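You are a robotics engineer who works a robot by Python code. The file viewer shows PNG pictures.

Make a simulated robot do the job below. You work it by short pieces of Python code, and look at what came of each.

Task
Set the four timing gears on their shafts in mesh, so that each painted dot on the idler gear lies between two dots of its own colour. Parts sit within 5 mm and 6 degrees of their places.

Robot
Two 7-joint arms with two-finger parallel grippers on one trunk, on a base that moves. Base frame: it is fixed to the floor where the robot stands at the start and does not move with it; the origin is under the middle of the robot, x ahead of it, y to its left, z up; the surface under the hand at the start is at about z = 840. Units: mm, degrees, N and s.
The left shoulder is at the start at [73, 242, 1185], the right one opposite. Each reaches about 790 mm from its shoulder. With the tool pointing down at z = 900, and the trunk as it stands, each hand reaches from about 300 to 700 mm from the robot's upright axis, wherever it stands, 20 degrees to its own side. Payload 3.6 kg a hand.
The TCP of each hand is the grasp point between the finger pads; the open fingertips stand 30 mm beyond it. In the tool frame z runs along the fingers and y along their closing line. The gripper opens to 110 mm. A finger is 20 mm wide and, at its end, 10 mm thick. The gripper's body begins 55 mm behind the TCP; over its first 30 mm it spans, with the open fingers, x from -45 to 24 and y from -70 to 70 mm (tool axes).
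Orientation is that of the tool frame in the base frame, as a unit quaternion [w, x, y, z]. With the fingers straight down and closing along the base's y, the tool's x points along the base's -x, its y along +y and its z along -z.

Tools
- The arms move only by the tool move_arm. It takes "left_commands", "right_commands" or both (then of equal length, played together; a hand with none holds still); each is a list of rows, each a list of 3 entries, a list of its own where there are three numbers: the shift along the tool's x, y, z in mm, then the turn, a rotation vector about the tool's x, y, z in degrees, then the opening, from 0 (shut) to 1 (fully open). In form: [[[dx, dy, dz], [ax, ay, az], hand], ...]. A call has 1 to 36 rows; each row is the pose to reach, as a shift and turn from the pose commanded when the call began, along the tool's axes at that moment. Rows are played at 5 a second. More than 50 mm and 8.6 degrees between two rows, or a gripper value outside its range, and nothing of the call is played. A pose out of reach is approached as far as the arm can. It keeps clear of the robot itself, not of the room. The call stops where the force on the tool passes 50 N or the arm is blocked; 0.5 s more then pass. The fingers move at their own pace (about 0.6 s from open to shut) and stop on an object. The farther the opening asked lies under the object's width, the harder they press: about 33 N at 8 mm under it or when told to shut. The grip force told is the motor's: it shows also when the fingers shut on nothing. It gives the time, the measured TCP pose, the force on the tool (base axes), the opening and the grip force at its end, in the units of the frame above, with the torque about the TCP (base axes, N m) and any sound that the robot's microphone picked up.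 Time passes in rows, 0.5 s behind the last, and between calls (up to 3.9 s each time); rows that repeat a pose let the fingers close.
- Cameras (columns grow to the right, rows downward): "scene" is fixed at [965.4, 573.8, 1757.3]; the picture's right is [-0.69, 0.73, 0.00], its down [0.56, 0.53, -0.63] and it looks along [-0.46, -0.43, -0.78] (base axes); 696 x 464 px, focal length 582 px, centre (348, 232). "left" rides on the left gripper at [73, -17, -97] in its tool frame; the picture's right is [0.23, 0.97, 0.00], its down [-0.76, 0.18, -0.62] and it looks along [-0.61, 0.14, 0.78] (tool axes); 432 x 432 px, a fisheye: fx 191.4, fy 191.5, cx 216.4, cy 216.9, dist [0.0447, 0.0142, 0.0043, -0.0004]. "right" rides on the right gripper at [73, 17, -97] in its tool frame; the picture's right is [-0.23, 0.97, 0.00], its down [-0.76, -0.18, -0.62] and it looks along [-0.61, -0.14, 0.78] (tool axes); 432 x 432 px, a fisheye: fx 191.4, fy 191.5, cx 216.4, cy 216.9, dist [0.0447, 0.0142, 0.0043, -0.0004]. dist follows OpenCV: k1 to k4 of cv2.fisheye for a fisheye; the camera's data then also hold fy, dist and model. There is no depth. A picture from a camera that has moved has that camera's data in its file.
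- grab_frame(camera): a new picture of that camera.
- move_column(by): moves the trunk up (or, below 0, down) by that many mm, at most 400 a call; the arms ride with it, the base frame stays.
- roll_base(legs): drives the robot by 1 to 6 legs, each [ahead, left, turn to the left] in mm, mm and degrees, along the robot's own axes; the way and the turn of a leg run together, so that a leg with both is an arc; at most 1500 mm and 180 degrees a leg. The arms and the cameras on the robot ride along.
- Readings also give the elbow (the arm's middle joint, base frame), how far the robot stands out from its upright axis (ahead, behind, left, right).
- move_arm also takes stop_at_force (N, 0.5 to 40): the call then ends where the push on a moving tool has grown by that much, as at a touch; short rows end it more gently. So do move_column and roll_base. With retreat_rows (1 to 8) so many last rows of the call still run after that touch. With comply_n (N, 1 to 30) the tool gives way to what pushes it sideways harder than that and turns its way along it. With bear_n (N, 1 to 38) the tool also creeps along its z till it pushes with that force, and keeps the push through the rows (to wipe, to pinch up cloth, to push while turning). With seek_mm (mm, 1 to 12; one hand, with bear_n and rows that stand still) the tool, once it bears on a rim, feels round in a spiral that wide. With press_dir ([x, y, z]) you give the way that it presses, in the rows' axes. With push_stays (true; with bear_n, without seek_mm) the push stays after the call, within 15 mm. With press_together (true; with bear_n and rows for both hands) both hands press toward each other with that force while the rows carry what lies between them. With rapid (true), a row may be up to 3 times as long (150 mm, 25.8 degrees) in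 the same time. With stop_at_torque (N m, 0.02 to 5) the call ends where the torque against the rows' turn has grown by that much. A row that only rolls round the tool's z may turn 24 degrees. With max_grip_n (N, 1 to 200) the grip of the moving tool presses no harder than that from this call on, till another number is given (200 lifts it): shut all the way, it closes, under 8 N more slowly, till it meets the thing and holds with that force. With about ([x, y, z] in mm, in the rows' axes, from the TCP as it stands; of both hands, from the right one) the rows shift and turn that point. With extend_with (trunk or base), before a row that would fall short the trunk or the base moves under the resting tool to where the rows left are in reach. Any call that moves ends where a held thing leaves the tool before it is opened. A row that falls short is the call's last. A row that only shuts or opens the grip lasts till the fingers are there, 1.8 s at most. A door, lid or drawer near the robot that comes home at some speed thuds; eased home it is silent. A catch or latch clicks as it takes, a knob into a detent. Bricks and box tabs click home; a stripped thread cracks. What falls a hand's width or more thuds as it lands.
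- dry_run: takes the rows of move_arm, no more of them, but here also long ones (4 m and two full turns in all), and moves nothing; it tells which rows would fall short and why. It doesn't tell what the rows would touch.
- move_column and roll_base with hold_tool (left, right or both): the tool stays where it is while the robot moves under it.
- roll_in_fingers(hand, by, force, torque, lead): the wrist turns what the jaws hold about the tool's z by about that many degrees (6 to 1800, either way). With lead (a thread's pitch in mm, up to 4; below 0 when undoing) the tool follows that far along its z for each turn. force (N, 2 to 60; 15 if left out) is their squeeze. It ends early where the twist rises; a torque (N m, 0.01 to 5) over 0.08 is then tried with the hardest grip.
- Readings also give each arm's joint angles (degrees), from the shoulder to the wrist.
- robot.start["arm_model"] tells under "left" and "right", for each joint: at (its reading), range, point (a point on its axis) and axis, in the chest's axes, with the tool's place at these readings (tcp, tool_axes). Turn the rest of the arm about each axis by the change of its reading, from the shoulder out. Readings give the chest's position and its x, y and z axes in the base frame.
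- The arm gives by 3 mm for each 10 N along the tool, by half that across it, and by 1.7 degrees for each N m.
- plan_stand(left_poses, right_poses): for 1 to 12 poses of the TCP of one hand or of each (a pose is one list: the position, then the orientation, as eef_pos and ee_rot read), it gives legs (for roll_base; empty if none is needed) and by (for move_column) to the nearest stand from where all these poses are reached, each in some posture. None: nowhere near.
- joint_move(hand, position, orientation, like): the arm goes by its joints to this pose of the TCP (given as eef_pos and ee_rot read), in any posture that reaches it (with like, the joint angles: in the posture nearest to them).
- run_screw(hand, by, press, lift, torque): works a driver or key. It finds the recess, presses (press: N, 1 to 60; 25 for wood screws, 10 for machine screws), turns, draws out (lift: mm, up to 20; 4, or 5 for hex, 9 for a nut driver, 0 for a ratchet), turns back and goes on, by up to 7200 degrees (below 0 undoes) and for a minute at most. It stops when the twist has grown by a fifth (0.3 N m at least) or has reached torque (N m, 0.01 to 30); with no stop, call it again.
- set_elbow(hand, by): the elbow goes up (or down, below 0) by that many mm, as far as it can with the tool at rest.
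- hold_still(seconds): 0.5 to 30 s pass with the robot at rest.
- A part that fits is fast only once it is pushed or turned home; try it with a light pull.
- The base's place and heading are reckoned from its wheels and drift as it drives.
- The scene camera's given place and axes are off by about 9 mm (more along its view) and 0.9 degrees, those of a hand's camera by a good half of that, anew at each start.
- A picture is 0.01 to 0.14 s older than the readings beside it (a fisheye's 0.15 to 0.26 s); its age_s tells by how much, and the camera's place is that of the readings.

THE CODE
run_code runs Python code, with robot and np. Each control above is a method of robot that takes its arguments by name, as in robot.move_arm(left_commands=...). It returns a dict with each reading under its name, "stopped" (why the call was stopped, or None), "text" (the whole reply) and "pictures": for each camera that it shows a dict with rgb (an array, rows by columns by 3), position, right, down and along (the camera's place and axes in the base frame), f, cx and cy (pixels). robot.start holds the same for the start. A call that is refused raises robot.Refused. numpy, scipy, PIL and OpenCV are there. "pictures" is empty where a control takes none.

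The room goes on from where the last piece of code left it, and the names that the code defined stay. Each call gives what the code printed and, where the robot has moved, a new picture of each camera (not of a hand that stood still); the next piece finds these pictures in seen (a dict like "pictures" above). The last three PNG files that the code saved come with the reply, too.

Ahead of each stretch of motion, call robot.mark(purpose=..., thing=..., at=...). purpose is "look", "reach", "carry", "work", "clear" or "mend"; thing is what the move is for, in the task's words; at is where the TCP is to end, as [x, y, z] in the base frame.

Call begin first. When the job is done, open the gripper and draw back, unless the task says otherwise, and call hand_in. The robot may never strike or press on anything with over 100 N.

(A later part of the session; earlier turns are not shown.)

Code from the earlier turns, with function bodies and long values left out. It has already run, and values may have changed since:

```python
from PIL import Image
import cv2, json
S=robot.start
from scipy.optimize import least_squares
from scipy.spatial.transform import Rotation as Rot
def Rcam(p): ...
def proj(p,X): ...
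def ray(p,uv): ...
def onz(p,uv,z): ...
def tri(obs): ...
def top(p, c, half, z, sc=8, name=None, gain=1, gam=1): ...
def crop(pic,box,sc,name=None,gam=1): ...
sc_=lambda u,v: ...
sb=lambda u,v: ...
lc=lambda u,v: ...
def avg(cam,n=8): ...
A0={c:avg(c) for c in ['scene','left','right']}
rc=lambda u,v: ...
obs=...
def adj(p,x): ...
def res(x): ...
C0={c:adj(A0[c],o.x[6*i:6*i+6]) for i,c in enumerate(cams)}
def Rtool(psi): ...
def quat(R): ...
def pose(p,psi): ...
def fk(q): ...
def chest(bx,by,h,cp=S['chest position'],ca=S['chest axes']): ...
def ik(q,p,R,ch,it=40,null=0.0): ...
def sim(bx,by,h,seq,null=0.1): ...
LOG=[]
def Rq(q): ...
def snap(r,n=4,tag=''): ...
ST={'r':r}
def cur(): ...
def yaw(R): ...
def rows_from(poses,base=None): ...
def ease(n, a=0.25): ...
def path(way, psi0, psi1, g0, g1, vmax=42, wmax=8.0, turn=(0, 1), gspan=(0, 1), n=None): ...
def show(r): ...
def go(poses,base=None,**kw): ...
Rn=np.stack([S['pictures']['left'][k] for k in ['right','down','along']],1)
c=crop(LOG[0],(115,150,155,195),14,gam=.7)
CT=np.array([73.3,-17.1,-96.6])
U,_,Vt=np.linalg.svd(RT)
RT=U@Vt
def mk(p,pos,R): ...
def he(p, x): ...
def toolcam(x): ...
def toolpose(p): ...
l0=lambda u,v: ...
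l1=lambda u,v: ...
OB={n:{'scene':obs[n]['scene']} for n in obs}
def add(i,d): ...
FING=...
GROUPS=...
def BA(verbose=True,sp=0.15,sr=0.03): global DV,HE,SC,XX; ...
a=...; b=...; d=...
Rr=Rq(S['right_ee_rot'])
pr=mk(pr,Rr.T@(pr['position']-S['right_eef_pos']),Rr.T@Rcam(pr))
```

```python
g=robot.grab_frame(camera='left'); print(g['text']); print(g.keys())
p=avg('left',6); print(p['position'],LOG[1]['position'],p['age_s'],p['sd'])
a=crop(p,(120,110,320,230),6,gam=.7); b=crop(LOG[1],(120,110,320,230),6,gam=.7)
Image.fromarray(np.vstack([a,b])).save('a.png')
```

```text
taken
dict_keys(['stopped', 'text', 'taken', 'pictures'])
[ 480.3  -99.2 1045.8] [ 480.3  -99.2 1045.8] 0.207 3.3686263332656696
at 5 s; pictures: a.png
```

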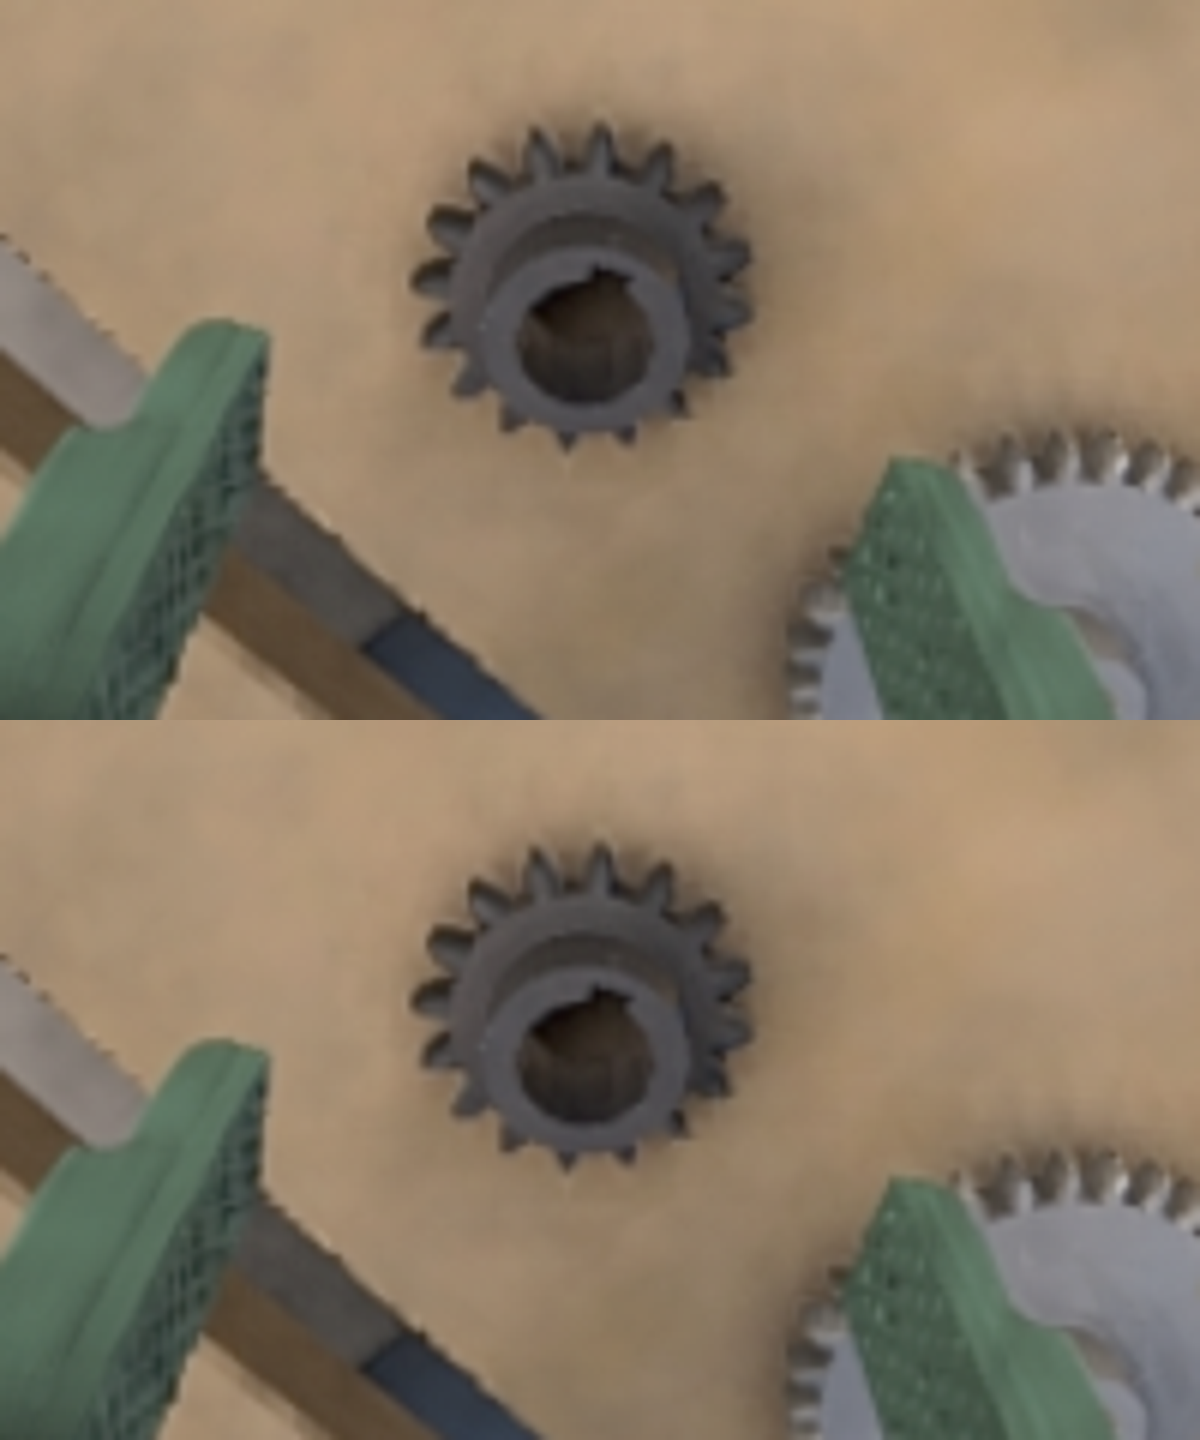

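```python
DIST=[('sR','sI',98),('sY','sI',98),('sW','sI',70)]
def BA(verbose=True,sp=0.15,sr=0.03,usedist=True):
    global HE,XX,SC,DV
    names=[n for n in OB if len(OB[n])>1]; views=sorted({v for n in names for v in OB[n] if v!='scene'})
    X0=np.array([tri([(A0['scene'] if c=='scene' else LOG[c],uv) for c,uv in OB[n].items()])[0] for n in names])
    nv=len(views); b=15+6*nv
    JS={c:[j for j,n in enumerate(names) if c in OB[n]] for c in ['scene']+views}; UV={c:np.array([OB[names[j]][c] for j in JS[c]]) for c in JS}
    def res(x,det=False):
        C={'scene':adj(A0['scene'],x[6:12])}
        for k,v in enumerate(views): C[v]=he(adj(LOG[v],x[15+6*k:21+6*k]),x[:6])
        X=x[b:].reshape(-1,3); r=[]; D={}
        for c in C:
            e=proj(C[c],X[JS[c]])-UV[c]; r+=list(e.ravel()/0.3)
            if det: D[c]={names[j]:ee.round(1).tolist() for j,ee in zip(JS[c],e)}
        tc=toolcam(x[:6])
        Fp=np.array([f[0] for f in FING],float); Fp[:,0]*=1+x[12]/10; Fp[:4,1]+=np.sign(Fp[:4,1])*x[13]; Fp[:,2]+=x[14]
        e=proj(tc,Fp)-np.array([f[1] for f in FING]); r+=list(e.ravel()/0.5); D['f']=e.round(1).tolist()
        r+=list(x[:6]/[3,3,3,.35,.35,.35])+list(x[6:12]/[12,12,8,.6,.6,1])+list(x[12:15]/[1,6,.7])
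        r+=list((x[15:b].reshape(-1,6)/[sp,sp,sp,sr,sr,sr]).ravel())
        z=dict(zip(names,X))
        for g in GROUPS:
            zz=np.array([z[k][2] for k in g if k in z]); 
            if len(zz): r+=list((zz-zz.mean())/0.5)
        if usedist:
            for a_,b_,d in DIST: r.append((np.linalg.norm(z[a_]-z[b_])-d)/0.5)
        return D if det else np.array(r)
    o=least_squares(res,np.r_[np.zeros(b),X0.ravel()],loss='soft_l1',f_scale=1.5)
    HE=o.x[:6]; XX=dict(zip(names,o.x[b:].reshape(-1,3))); SC=o.x[6:12]; DV={v:o.x[15+6*k:21+6*k] for k,v in enumerate(views)}
    cov=np.linalg.inv(o.jac.T@o.jac); sd=np.sqrt(np.diag(cov))
    print('cost',round(o.cost,1),'HE',HE.round(2),'+-',sd[:6].round(2),'scene',SC.round(2),'fing',o.x[12:15].round(2),'cam',toolcam(HE)['position'].round(1))
    for j,n in enumerate(names): 
        if n[0]!='b': print(n,XX[n].round(1).tolist(),sd[b+3*j:b+3*j+3].round(1))
    print([round(np.linalg.norm(XX[a]-XX[b_]),2) for a,b_,d in DIST])
    if verbose:
        for k,v in res(o.x,True).items(): print(k,v)
        print({v:DV[v].round(2).tolist() for v in DV})
OB['small'][0]=l0(122,381)
BA(sp=0.3,sr=0.06)
def cam(i): return he(adj(LOG[i],DV.get(i,np.zeros(6))),HE)
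a=top(cam(1),XX['small'],40,XX['small'][2],9,gam=.6); b=top(cam(1),XX['small'],40,XX['iy'][2],9,gam=.6)
Image.fromarray(np.hstack([a,b])).save('a.png')
```

```text
cost 16.0 HE [ 0.25  1.89  7.29 -0.17  0.08  0.32] +- [0.48 0.58 0.76 0.14 0.18 0.15] scene [  3.29 -19.27   0.21  -0.92  -0.11  -0.67] fing [-0.82  2.23 -0.1 ] cam [ 67.5 -15.5 -92.1]
red [535.7, 65.2, 866.8] [1.1 1.  1.7]
idler [737.1, -11.2, 867.4] [1.4 1.  1.5]
small [535.5, -162.3, 867.1] [0.7 0.8 1.7]
yel [672.2, -162.9, 867.1] [1.3 1.1 1.7]
sR [653.0, 268.2, 921.9] [1.6 1.6 1.8]
sI [619.7, 360.2, 922.0] [1.8 1.7 1.8]
sY [683.0, 434.7, 921.9] [2.  1.9 1.8]
sW [551.2, 373.4, 922.0] [1.8 1.7 1.8]
iy [729.8, -44.8, 849.4] [1.4 1.  1.5]
ir [713.4, 13.3, 849.3] [1.3 1.  1.5]
iw [771.8, -1.5, 849.4] [1.5 1.2 1.6]
yy [686.5, -115.8, 849.3] [1.3 0.9 1.6]
rr [584.5, 59.2, 849.3] [1.2 0.9 1.6]
[np.float64(97.88), np.float64(97.84), np.float64(69.77)]
scene {'red': [-0.1, -0.3], 'idler': [0.2, 0.1], 'small': [0.1, 0.0], 'yel': [-0.0, -0.0], 'sR': [0.0, -0.1], 'sI': [-0.0, 0.0], 'sY': [0.1, 0.0], 'sW': [0.0, 0.0], 'b1': [0.0, 0.1], 'b3': [0.0, 0.0], 'b4': [-0.0, 0.1], 'b6': [-0.0, -0.0], 'b7': [-0.0, 0.0], 'b8': [0.1, -0.1], 'iy': [-0.0, 0.1], 'ir': [-0.1, -0.1], 'iw': [-0.0, 0.0], 'yy': [-0.0, 0.0], 'rr': [-0.1, -0.0]}
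0 {'red': [0.3, 0.0], 'idler': [-0.0, 0.3], 'small': [-0.6, 0.3], 'yel': [0.0, -0.0], 'sR': [-0.0, 0.1], 'sI': [-0.0, -0.0], 'sY': [-0.0, 0.2], 'sW': [0.0, -0.2], 'b1': [-0.1, -0.0], 'b3': [-0.0, -0.0], 'b4': [-0.0, -0.1], 'b6': [0.1, 0.0], 'b7': [0.0, -0.0], 'b8': [0.1, 0.2], 'iy': [0.1, -0.3], 'ir': [0.1, 0.0], 'iw': [-0.0, -0.0], 'yy': [0.1, -0.3], 'rr': [0.1, -0.1]}
1 {'idler': [-0.2, -0.0], 'small': [0.1, -0.1], 'iy': [-0.1, 0.1], 'ir': [0.0, -0.0], 'yy': [0.0, 0.1]}
f [[0.0, -0.7], [-0.1, 0.3], [0.0, 0.2], [-0.2, -0.5], [0.3, -0.1], [-0.0, 0.2], [-0.2, 0.6], [0.1, -0.1]]
{0: [-0.02, 0.02, 0.07, 0.01, -0.0, 0.02], 1: [0.02, -0.01, -0.07, -0.01, 0.0, -0.02]}
at 5 s; pictures: a.png
```

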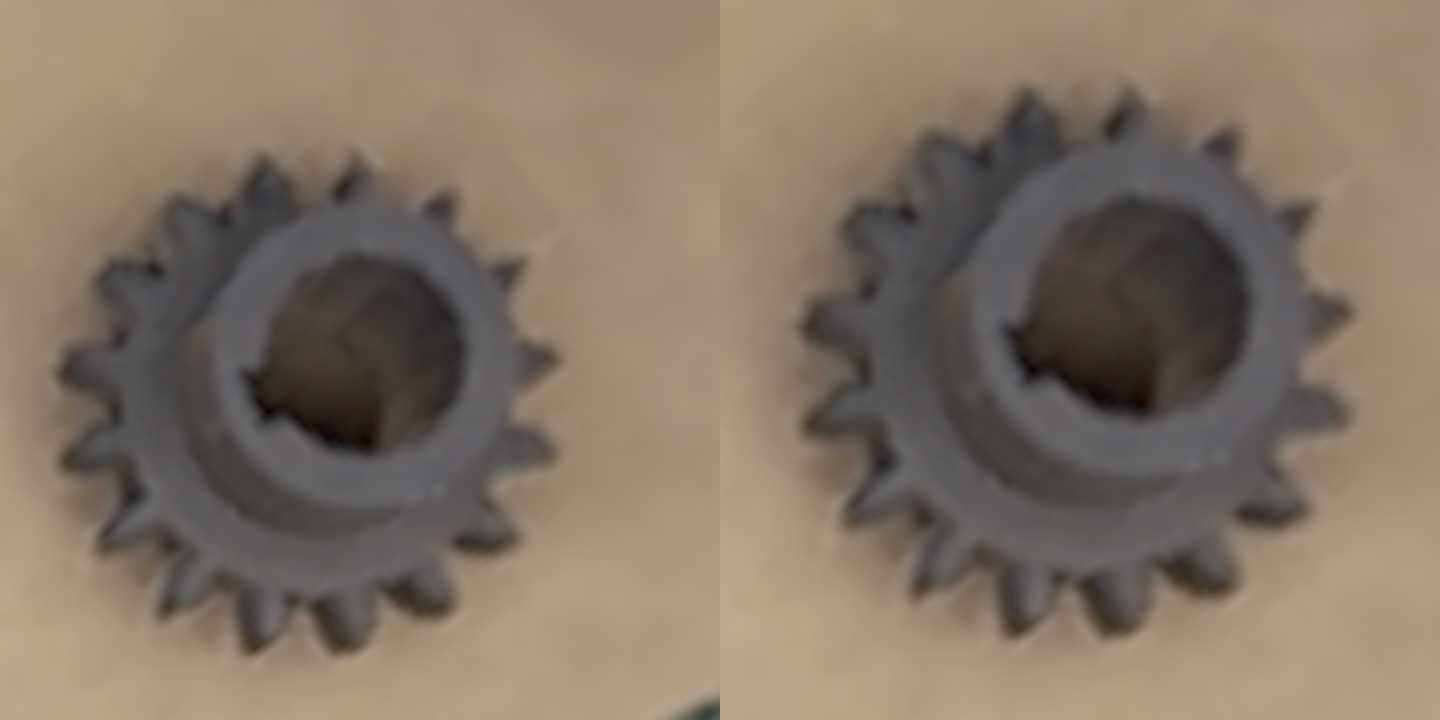

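```python
s1=avg('scene',8)
def fingerbox(tp,tR,gap):
    out=[]
    for sg in (-1,1):
        out.append(np.array([tp+tR@[x,sg*(gap/2+t),30] for x,t in [(10,0),(-10,0),(-10,10),(10,10)]]))
    return out
def overlay(pic,camm,box,sc,polys,name=None,gam=.7,cols=None):
    im=crop(pic,box,sc,gam=gam).copy()
    for k,pl in enumerate(polys):
        uv=(proj(camm,pl)-box[:2])*sc
        cv2.polylines(im,[np.round(uv*16).astype(np.int32)],True,(cols[k] if cols else (255,0,255)),1,cv2.LINE_AA,4)
    if name: Image.fromarray(im).save(name)
    return im
tp,tR=cur()
overlay(s1,adj(s1,SC),(200,165,270,235),14,fingerbox(tp,tR,72),'a.png')
sc0=C0['scene']
a=overlay(A0['scene'],sc0,(255,35,335,95),12,fingerbox(np.array(S['right_eef_pos']),Rq(S['right_ee_rot']),110))
b=overlay(A0['scene'],sc0,(370,100,465,160),12,fingerbox(np.array(S['left_eef_pos']),Rq(S['left_ee_rot']),110))
Image.fromarray(a).save('b.png'); Image.fromarray(b).save('c.png')
for uv in [(170,305),(225,410),(1060,118),(1057,250)]:
    d=ray(pr,(120+uv[0]/6,150+uv[1]/6)); print((pr['position']+d*(30-pr['position'][2])/d[2]).round(1))
```

```text
[  5.5 -55.1  30. ]
[-13.3 -55.   30. ]
[ 6.6 63.1 30. ]
[-12.9  62.7  30. ]
at 5 s; pictures: a.png, b.png, c.png
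```

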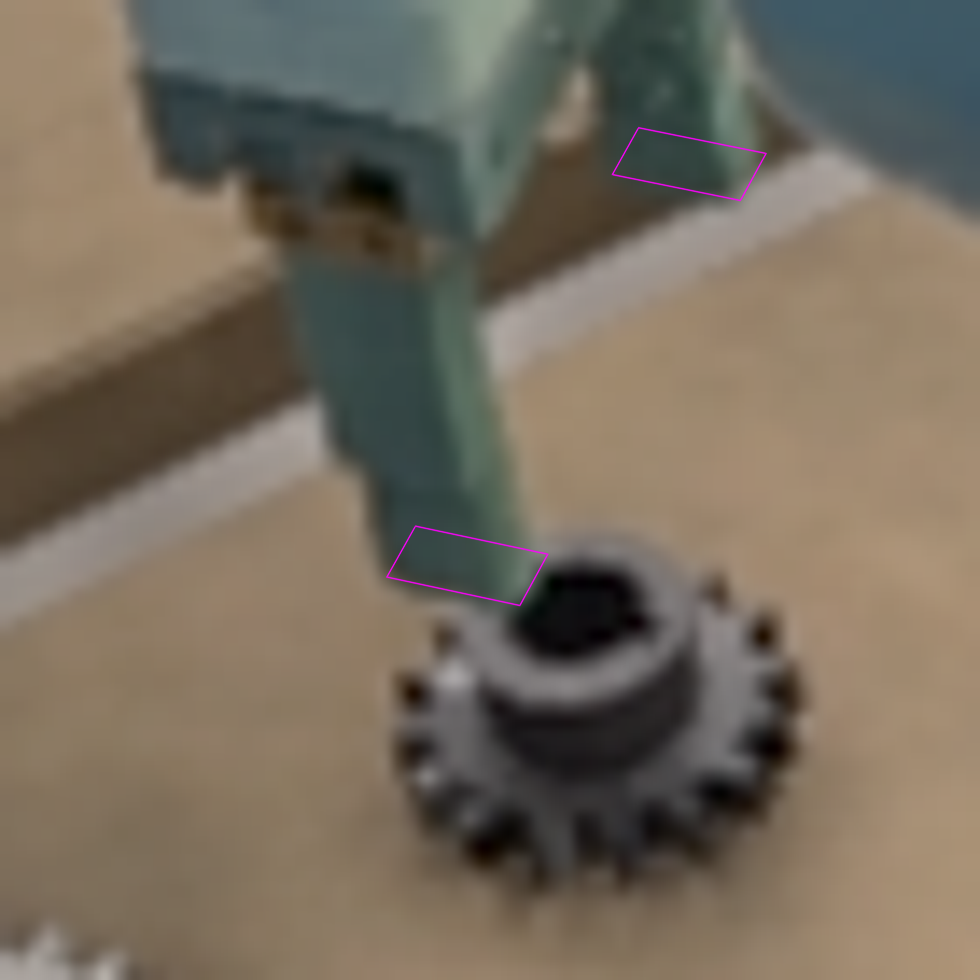

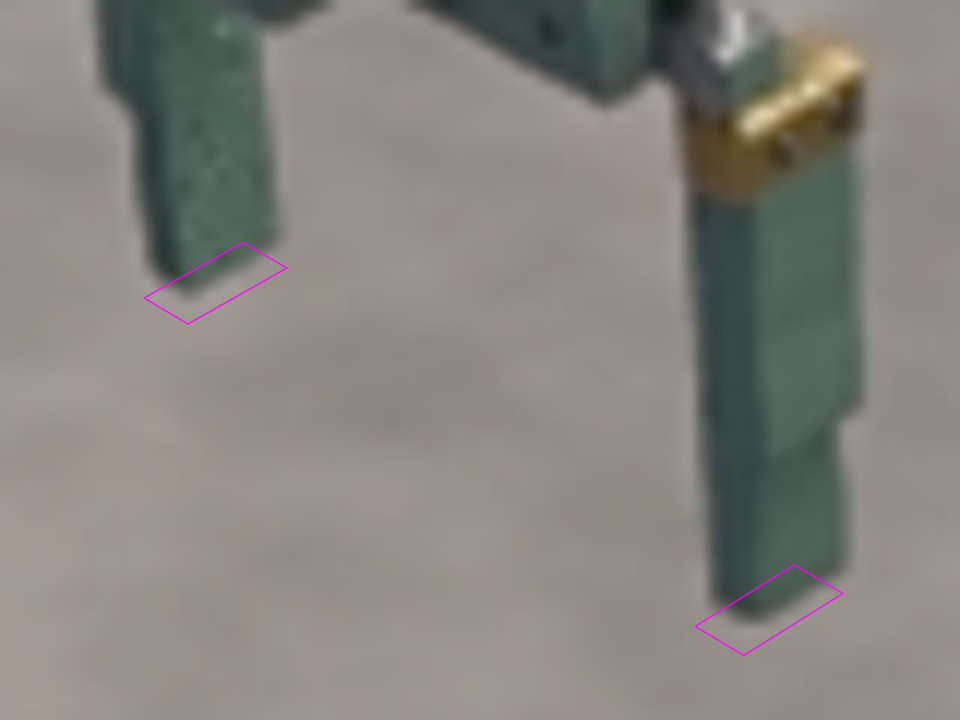

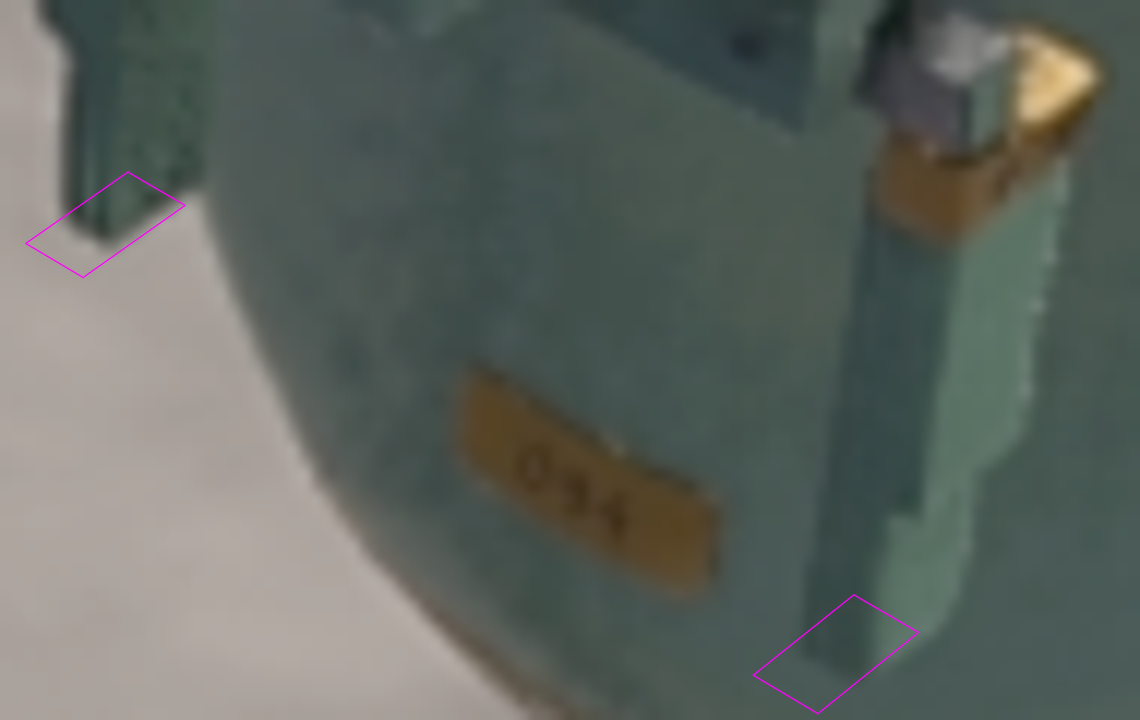

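```python
def cur():
    return toolpose(ST['pic'])
def go(poses,base=None,**kw):
    r=robot.move_arm(left_commands=rows_from(poses,base),**kw); ST['r']=r; ST['cmd']=poses[-1]; show(r)
    ST['pic']=r['pictures']['left']
    extra=[l for l in r['text'].split('\n') if not l.startswith(('left_','right_','t:','trunk','robot x','stands','chest','left joints'))]
    tp,tR=cur(); print('cam-derived',tp.round(2),round(yaw(tR),2),tR[:,2].round(4),extra); return r
ST['pic']=LOG[1]
p0,R0=cur()
tgt=np.array([535.5,-162.3,883.0])
robot.mark(purpose="reach",thing="small timing gear (white dots)",at=tgt.tolist())
pp=path([p0,[tgt[0],tgt[1],925],tgt],yaw(R0),-63,.5,.5,vmax=18)
pp+= [(tgt,Rtool(-63),.5),(tgt,Rtool(-63),0)]
r=go(pp)
p=snap(r,6,'grip small')
crop(p,(140,110,300,270),7,'a.png',0.6);
```

```text
stopped None t 6.5 pos [535.8, -163.0, 883.6] yaw -62.67 zax [ 7.0e-04 -2.7e-03 -1.0e+00] F [0.2, -0.2, 0.9] T [0.0, 0.0, -0.01] gap 0.1 grip 23.2 q [91.4, 27.2, -101.0, 98.0, 108.8, -91.6, 67.2]
Traceback (most recent call last):
  File "code16", line 15, in <module>
    r=go(pp)
  File "code16", line 6, in go
    ST['pic']=r['pictures']['left']
              ~~~~~~~~~~~~~^^^^^^^^
KeyError: 'left'
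at 7 s; pictures: scene, left
```

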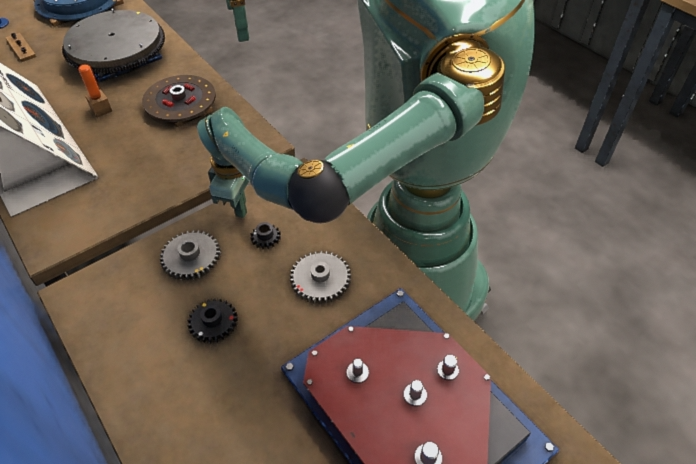

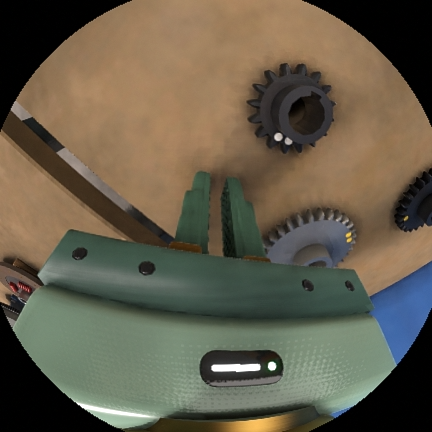

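```python
def go(poses,base=None,**kw):
    r=robot.move_arm(left_commands=rows_from(poses,base),**kw); ST['r']=r; ST['cmd']=poses[-1]; show(r)
    ST['pic']=robot.grab_frame(camera='left')['pictures']['left']
    extra=[l for l in r['text'].split('\n') if not l.startswith(('left_','right_','t:','trunk','robot x','stands','chest','left joints'))]
    tp,tR=cur(); print('cam-derived',tp.round(2),round(yaw(tR),2),tR[:,2].round(4),extra); return r
r=ST['r']; print(r['text'])
p=snap(r,6,'missed small'); ST['pic']=p; print(cur())
s2=avg('scene',8)
crop(p,(160,50,432,280),5,'a.png',0.6)
tp,tR=cur()
overlay(s2,adj(s2,SC),(205,170,290,255),12,fingerbox(tp,tR,0),'b.png');
crop(p,(170,160,270,260),11,'c.png',0.6);
```

```text
t: 6.5
left_eef_pos: [535.8, -163.0, 883.6]
left_ee_rot: [0.001, 0.52, 0.854, -0.001]
left_wrist_force: [0.2, -0.2, 0.9]
left_mean force: [-0.01, -0.1, -0.38]
left_torque: [0.0, 0.0, -0.01]
left_finger_gap: 0.1
left_grasp_force: 23.2
left_joint angles: [91.4, 27.2, -101.0, 98.0, 108.8, -91.6, 67.2]
left_elbow: [567.8, 120.5, 1142.8]
right_eef_pos: [362.8, -308.3, 1184.3]
right_ee_rot: [-0.001, 0.262, 0.965, 0.0]
right_wrist_force: [-0.8, 0.0, 0.9]
right_mean force: [0.22, -0.22, 0.02]
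right_torque: [0.03, 0.02, -0.01]
right_finger_gap: 110.0
right_grasp_force: 0.0
right_joint angles: [135.8, 32.0, -98.1, 108.7, -92.8, 111.9, -141.5]
right_elbow: [139.5, -490.5, 1350.6]
left joints allow a turn about the tool's z of: [250.0, -110.0]
trunk travel left (down, up): [-301.0, 462.0]
robot x, y, heading: [74.9, -9.3, -30.6]
stands out: [527.0, 321.0, 425.0, 445.0]
chest position: [122.9, -37.5, 1186.2]
chest axes: [[0.8528, -0.5009, -0.1479], [0.5064, 0.8623, 0.0], [0.1275, -0.0749, 0.989]]
2 cam in tool [ 72.06 -17.17 -97.29] sd 2.47
(array([ 536.0421376 , -163.99709514,  884.0750761 ]), array([[-4.58380509e-01,  8.88754600e-01, -1.60307828e-03],
       [ 8.88756041e-01,  4.58379580e-01, -9.27206187e-04],
       [-8.92404168e-05, -1.84975875e-03, -9.99998285e-01]]))
at 7 s; pictures: a.png, b.png, c.png
```

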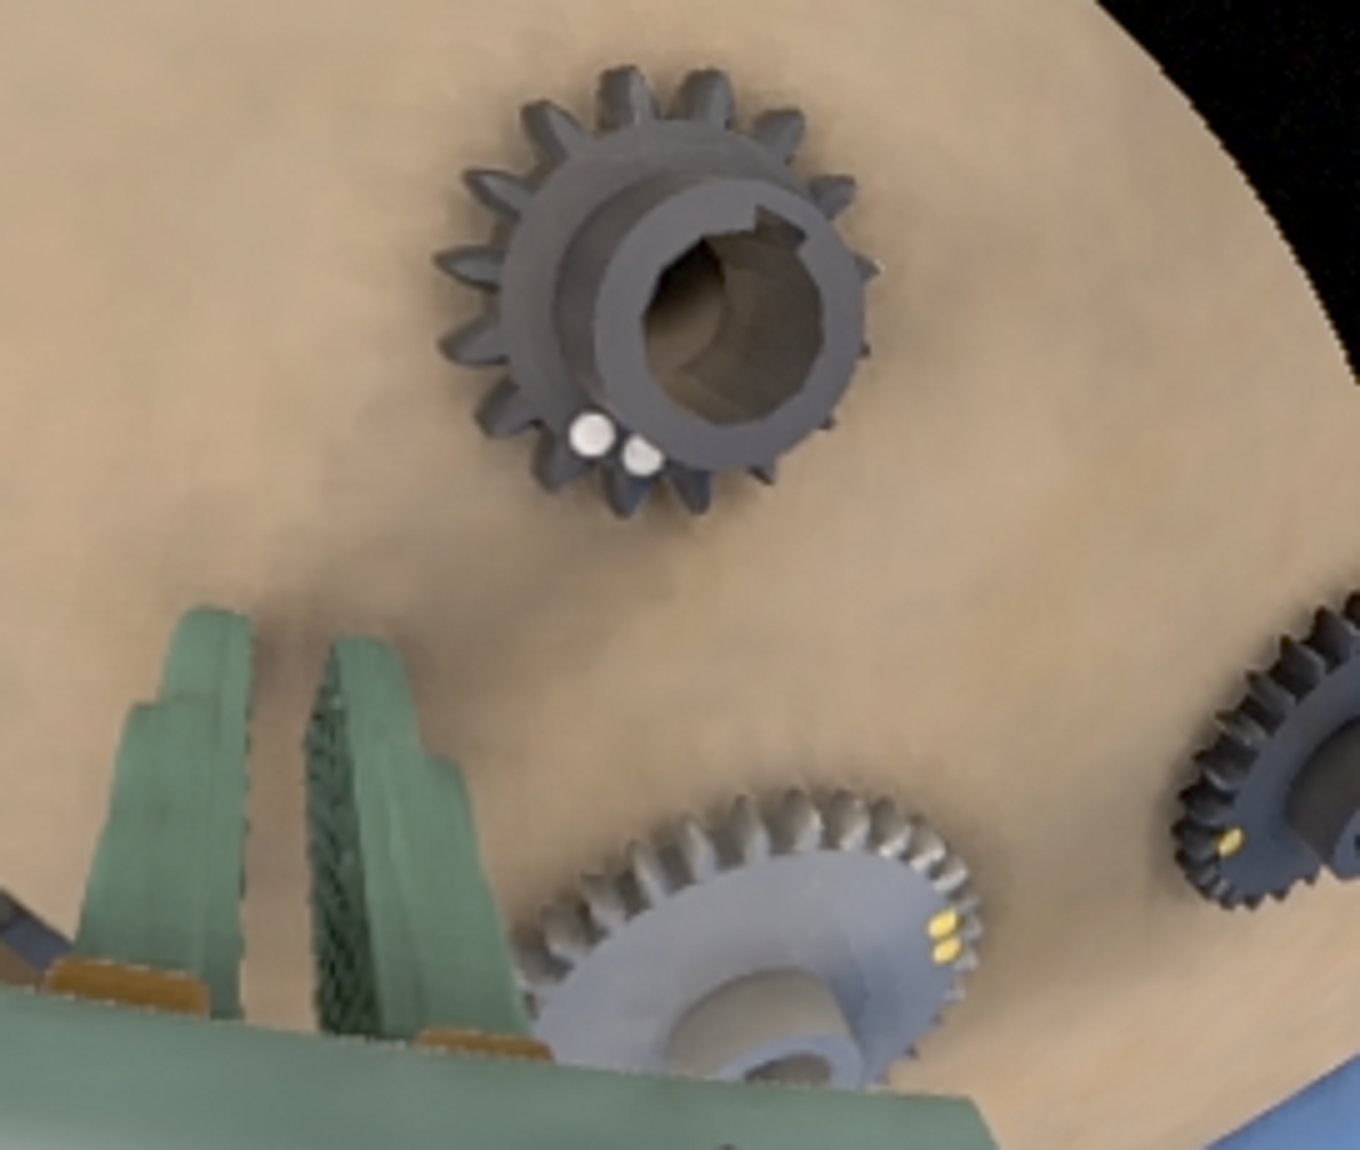

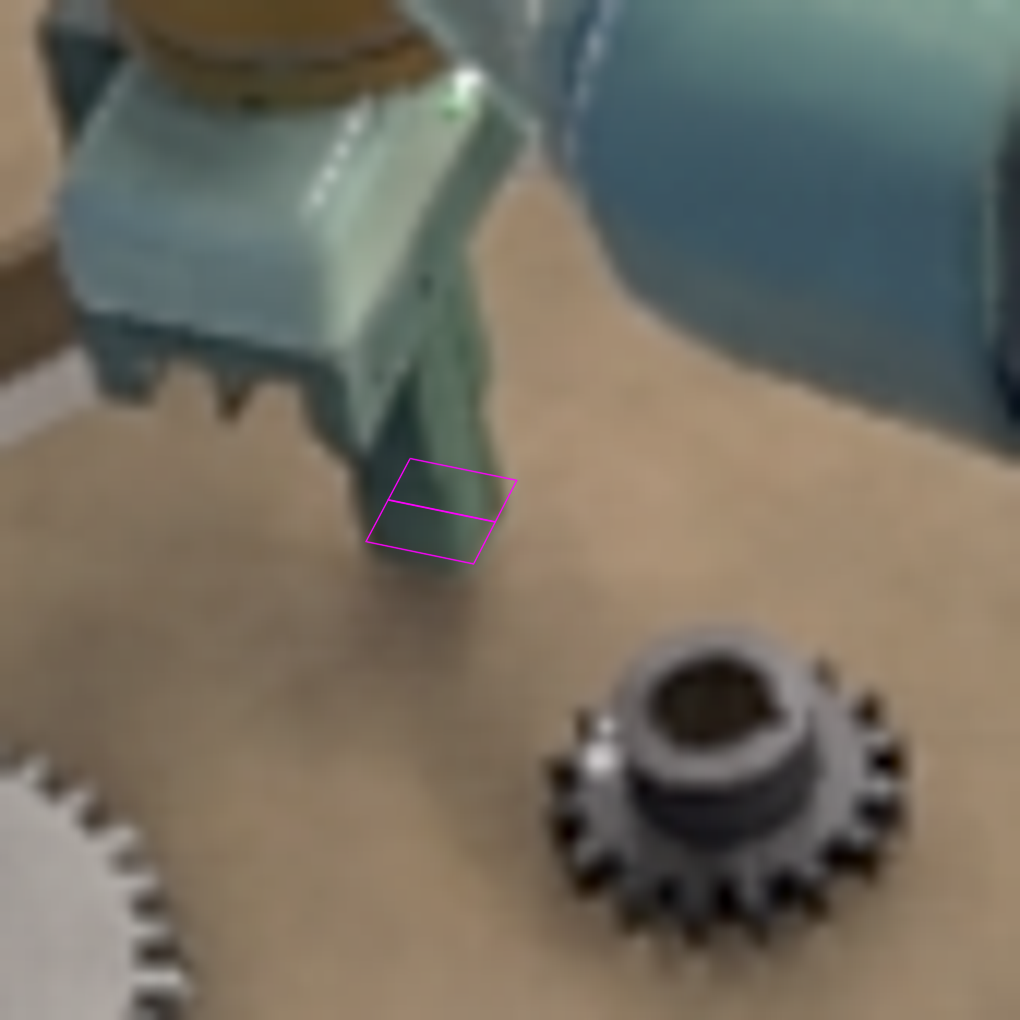

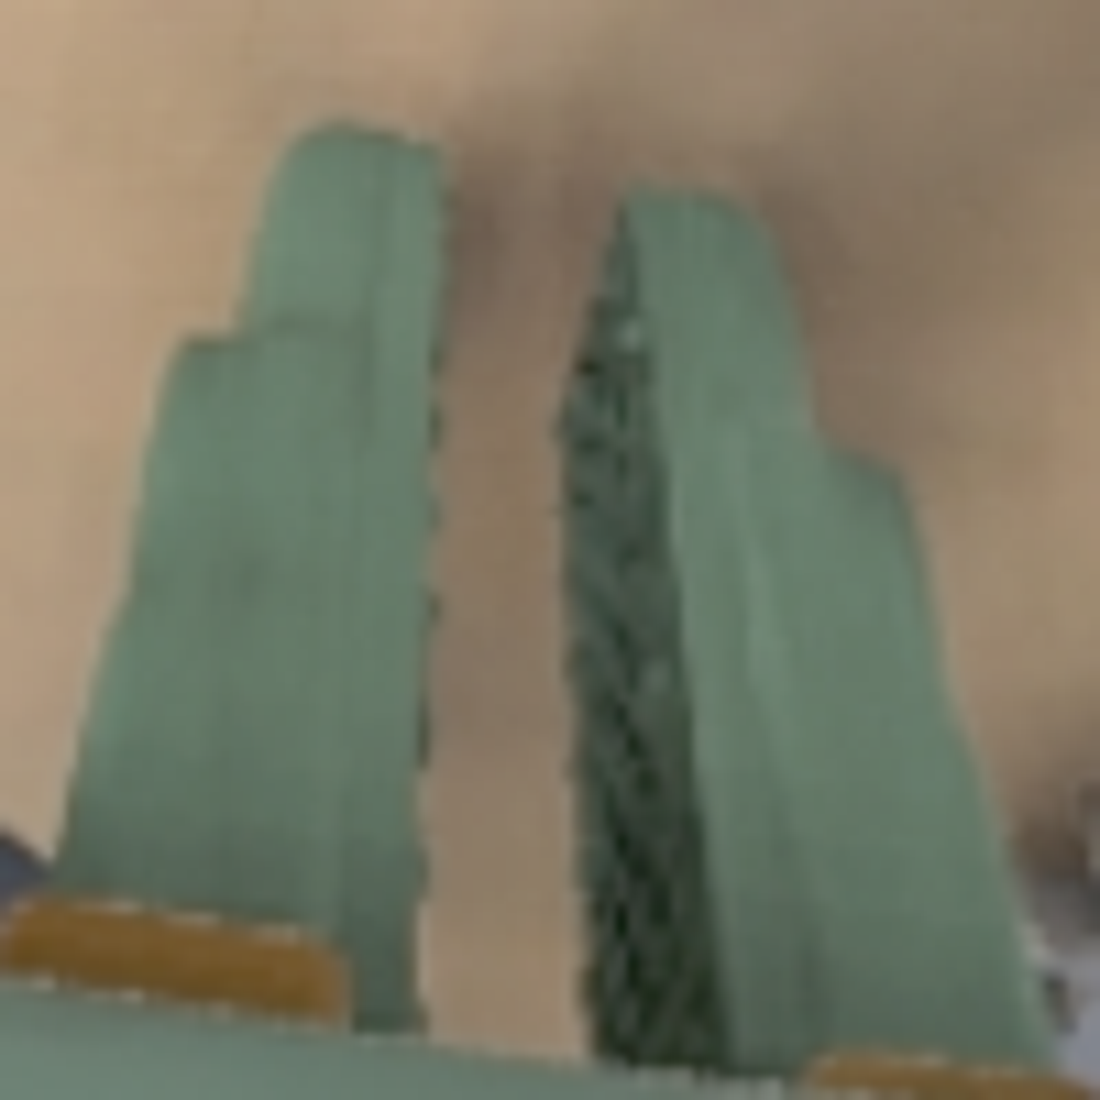

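```python
robot.mark(purpose="mend",thing="small timing gear (white dots)",at=[535.8,-163,883.6])
r=robot.hold_still(seconds=0.5); ST['r']=r; show(r)
p=snap(r,6,'missed small, rest'); ST['pic']=p; print(cur())
a=crop(p,(170,50,350,270),4,gam=0.6); b=crop(LOG[2],(170,50,350,270),4,gam=0.6)
Image.fromarray(np.hstack([a,b])).save('a.png')
crop(p,(170,160,270,260),11,'c.png',0.6);
```

```text
stopped None t 7.0 pos [535.7, -162.9, 883.6] yaw -62.67 zax [ 7.0e-04 -2.7e-03 -1.0e+00] F [-0.2, 0.2, 0.6] T [-0.01, 0.02, -0.02] gap 0.1 grip 23.6 q [91.4, 27.2, -101.0, 98.0, 108.8, -91.6, 67.2]
3 cam in tool [ 72.06 -17.17 -97.29] sd 1.97
(array([ 535.92638833, -163.91555569,  884.07811675]), array([[-4.58167193e-01,  8.88864549e-01, -1.62371329e-03],
       [ 8.88866021e-01,  4.58166130e-01, -9.97072321e-04],
       [-1.42331805e-04, -1.90008940e-03, -9.99998185e-01]]))
at 7 s; pictures: scene, a.png, c.png
```

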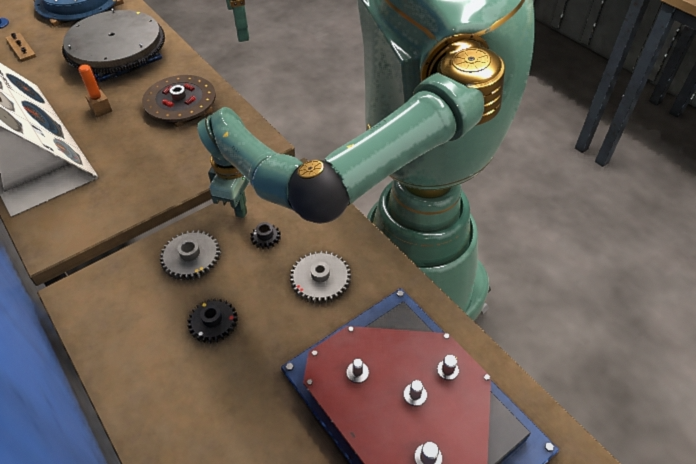

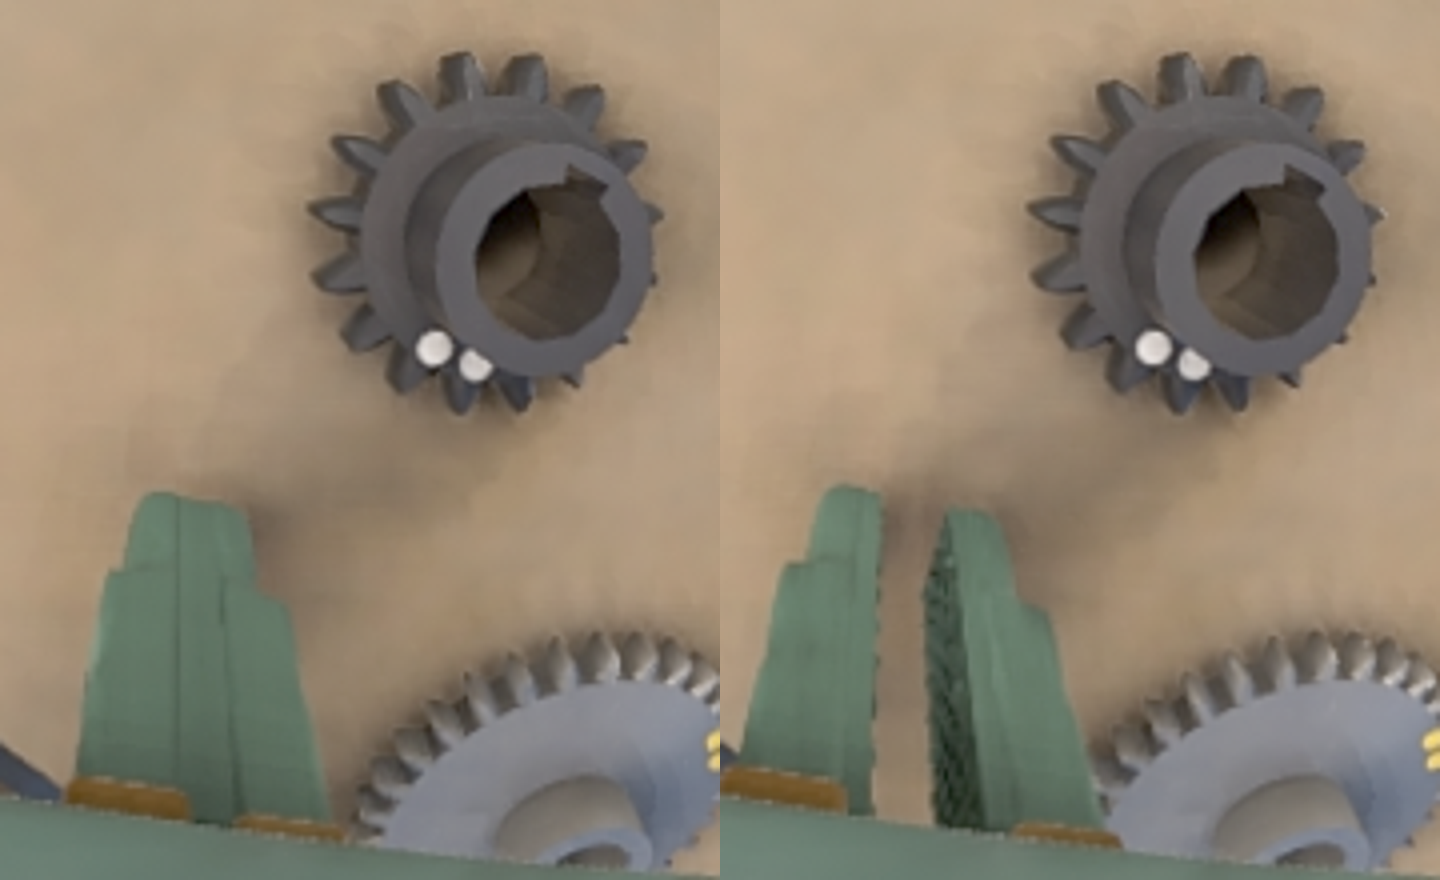

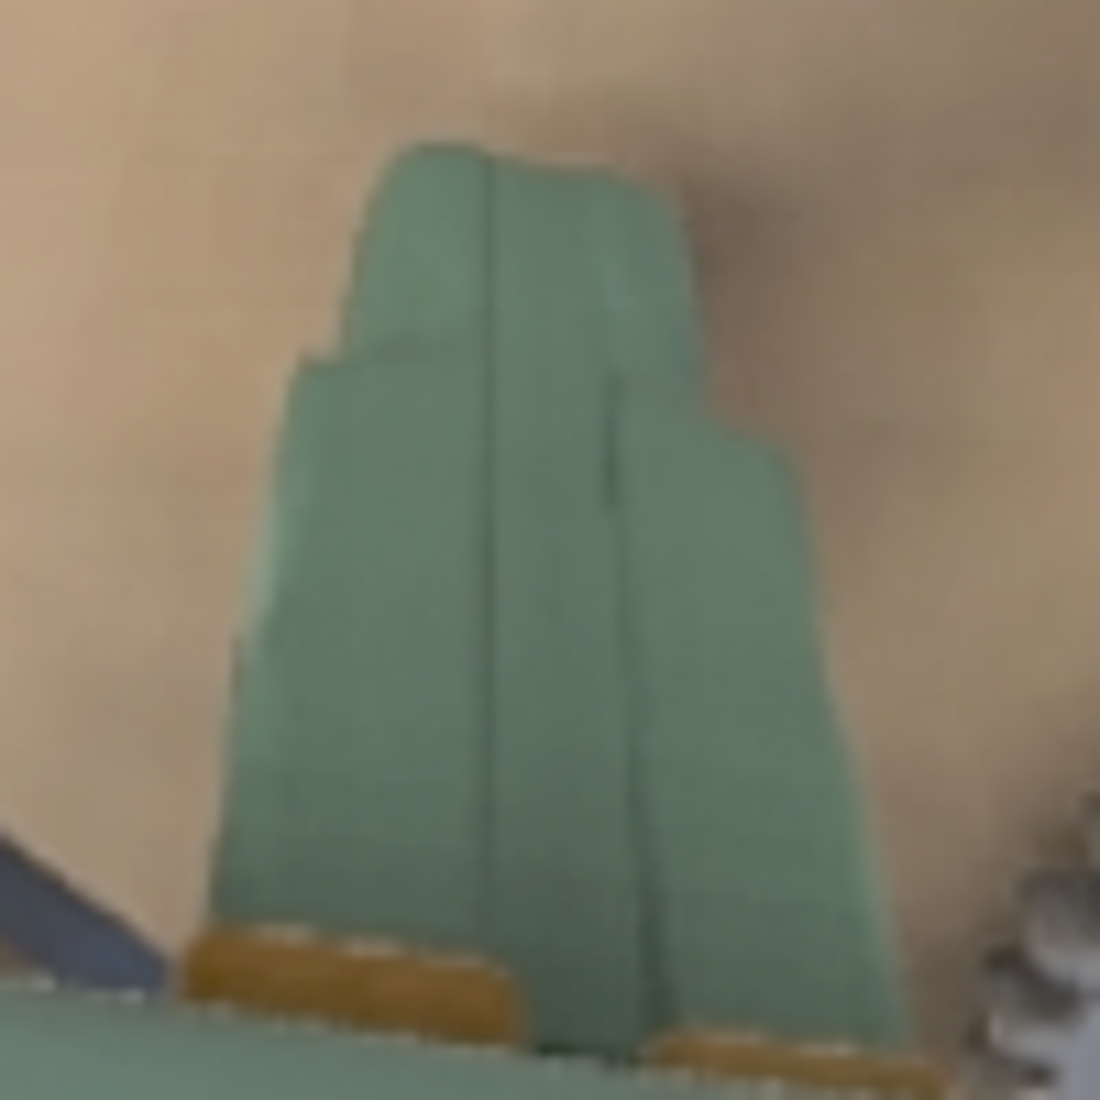

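```python
crop(LOG[3],(230,50,432,280),6,'a.png',0.6)
crop(s2,(240,215,290,260),20,'b.png',0.5)
l2=lambda u,v:(160+u/5,50+v/5)
add(3,dict(iy=l2(1231,841),yy=l2(945,937),small2=l2(735,327),w1=l2(592,435)))
OB['small2']['scene']=(205+714/12,170+700/12); OB['w1']['scene']=(205+601/12,170+758/12)
GROUPS[0].append('small2'); GROUPS[4].append('w1')
BA(sp=0.5,sr=0.08)
```

```text
cost 33.5 HE [ 0.6   2.07  7.25 -0.11 -0.04  0.28] +- [0.48 0.58 0.76 0.15 0.17 0.15] scene [  4.43 -20.3   -1.5   -0.99  -0.    -0.76] fing [-0.82  2.24 -0.11] cam [ 67.5 -15.1 -92.2]
red [535.0, 64.6, 867.8] [1.1 1.  1.5]
idler [735.9, -12.0, 868.2] [1.3 1.  1.4]
small [534.9, -162.1, 868.4] [0.7 0.8 1.6]
yel [671.0, -163.2, 868.2] [1.1 1.  1.5]
sR [652.4, 267.0, 921.9] [1.6 1.5 1.7]
sI [619.2, 359.0, 922.0] [1.8 1.7 1.7]
sY [682.7, 433.4, 921.8] [2.1 1.8 1.8]
sW [550.7, 372.4, 921.9] [1.8 1.7 1.7]
iy [728.6, -45.4, 850.1] [1.3 0.9 1.4]
ir [712.4, 12.4, 849.8] [1.2 1.  1.4]
iw [770.6, -2.4, 849.9] [1.4 1.2 1.5]
yy [685.4, -116.3, 850.1] [1.1 0.8 1.4]
rr [583.6, 58.4, 849.8] [1.1 0.9 1.5]
small2 [539.2, -87.7, 868.5] [0.7 0.5 1.5]
w1 [545.1, -108.2, 848.8] [0.7 0.6 1.7]
[np.float64(97.82), np.float64(97.79), np.float64(69.73)]
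scene {'red': [-0.1, -0.3], 'idler': [0.2, -0.0], 'small': [0.1, 0.2], 'yel': [-0.0, -0.0], 'sR': [-0.0, -0.1], 'sI': [-0.0, 0.0], 'sY': [0.1, 0.0], 'sW': [0.0, 0.0], 'b1': [0.0, 0.1], 'b3': [-0.0, 0.0], 'b4': [-0.1, 0.1], 'b6': [-0.0, -0.0], 'b7': [-0.0, -0.0], 'b8': [0.1, -0.1], 'iy': [-0.0, 0.1], 'ir': [-0.1, -0.0], 'iw': [0.0, 0.0], 'yy': [-0.1, 0.1], 'rr': [-0.1, 0.0], 'small2': [-0.4, 0.1], 'w1': [1.3, -2.0]}
0 {'red': [0.4, 0.0], 'idler': [-0.1, 0.3], 'small': [-0.4, 0.4], 'yel': [0.0, -0.0], 'sR': [-0.1, 0.1], 'sI': [-0.0, -0.0], 'sY': [0.0, 0.2], 'sW': [0.0, -0.2], 'b1': [-0.1, -0.1], 'b3': [-0.0, -0.0], 'b4': [0.0, -0.1], 'b6': [0.1, 0.0], 'b7': [0.0, 0.0], 'b8': [0.1, 0.3], 'iy': [0.1, -0.4], 'ir': [0.0, 0.0], 'iw': [-0.1, -0.0], 'yy': [0.1, -0.3], 'rr': [0.0, -0.1]}
1 {'idler': [-0.0, 0.0], 'small': [-0.0, -0.2], 'iy': [-0.0, 0.1], 'ir': [-0.0, -0.1], 'yy': [-0.1, 0.2]}
3 {'iy': [-0.1, -0.0], 'yy': [-0.0, -0.2], 'small2': [-0.0, -0.1], 'w1': [0.1, 0.2]}
f [[0.0, -0.7], [-0.1, 0.3], [0.0, 0.2], [-0.2, -0.5], [0.3, -0.1], [0.0, 0.2], [-0.2, 0.6], [0.1, -0.0]]
{0: [-0.08, -0.01, 0.21, 0.02, -0.0, 0.03], 1: [-0.09, -0.16, 0.05, -0.02, -0.01, -0.04], 3: [0.16, 0.2, -0.25, 0.01, 0.02, 0.01]}
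at 7 s; pictures: a.png, b.png
```

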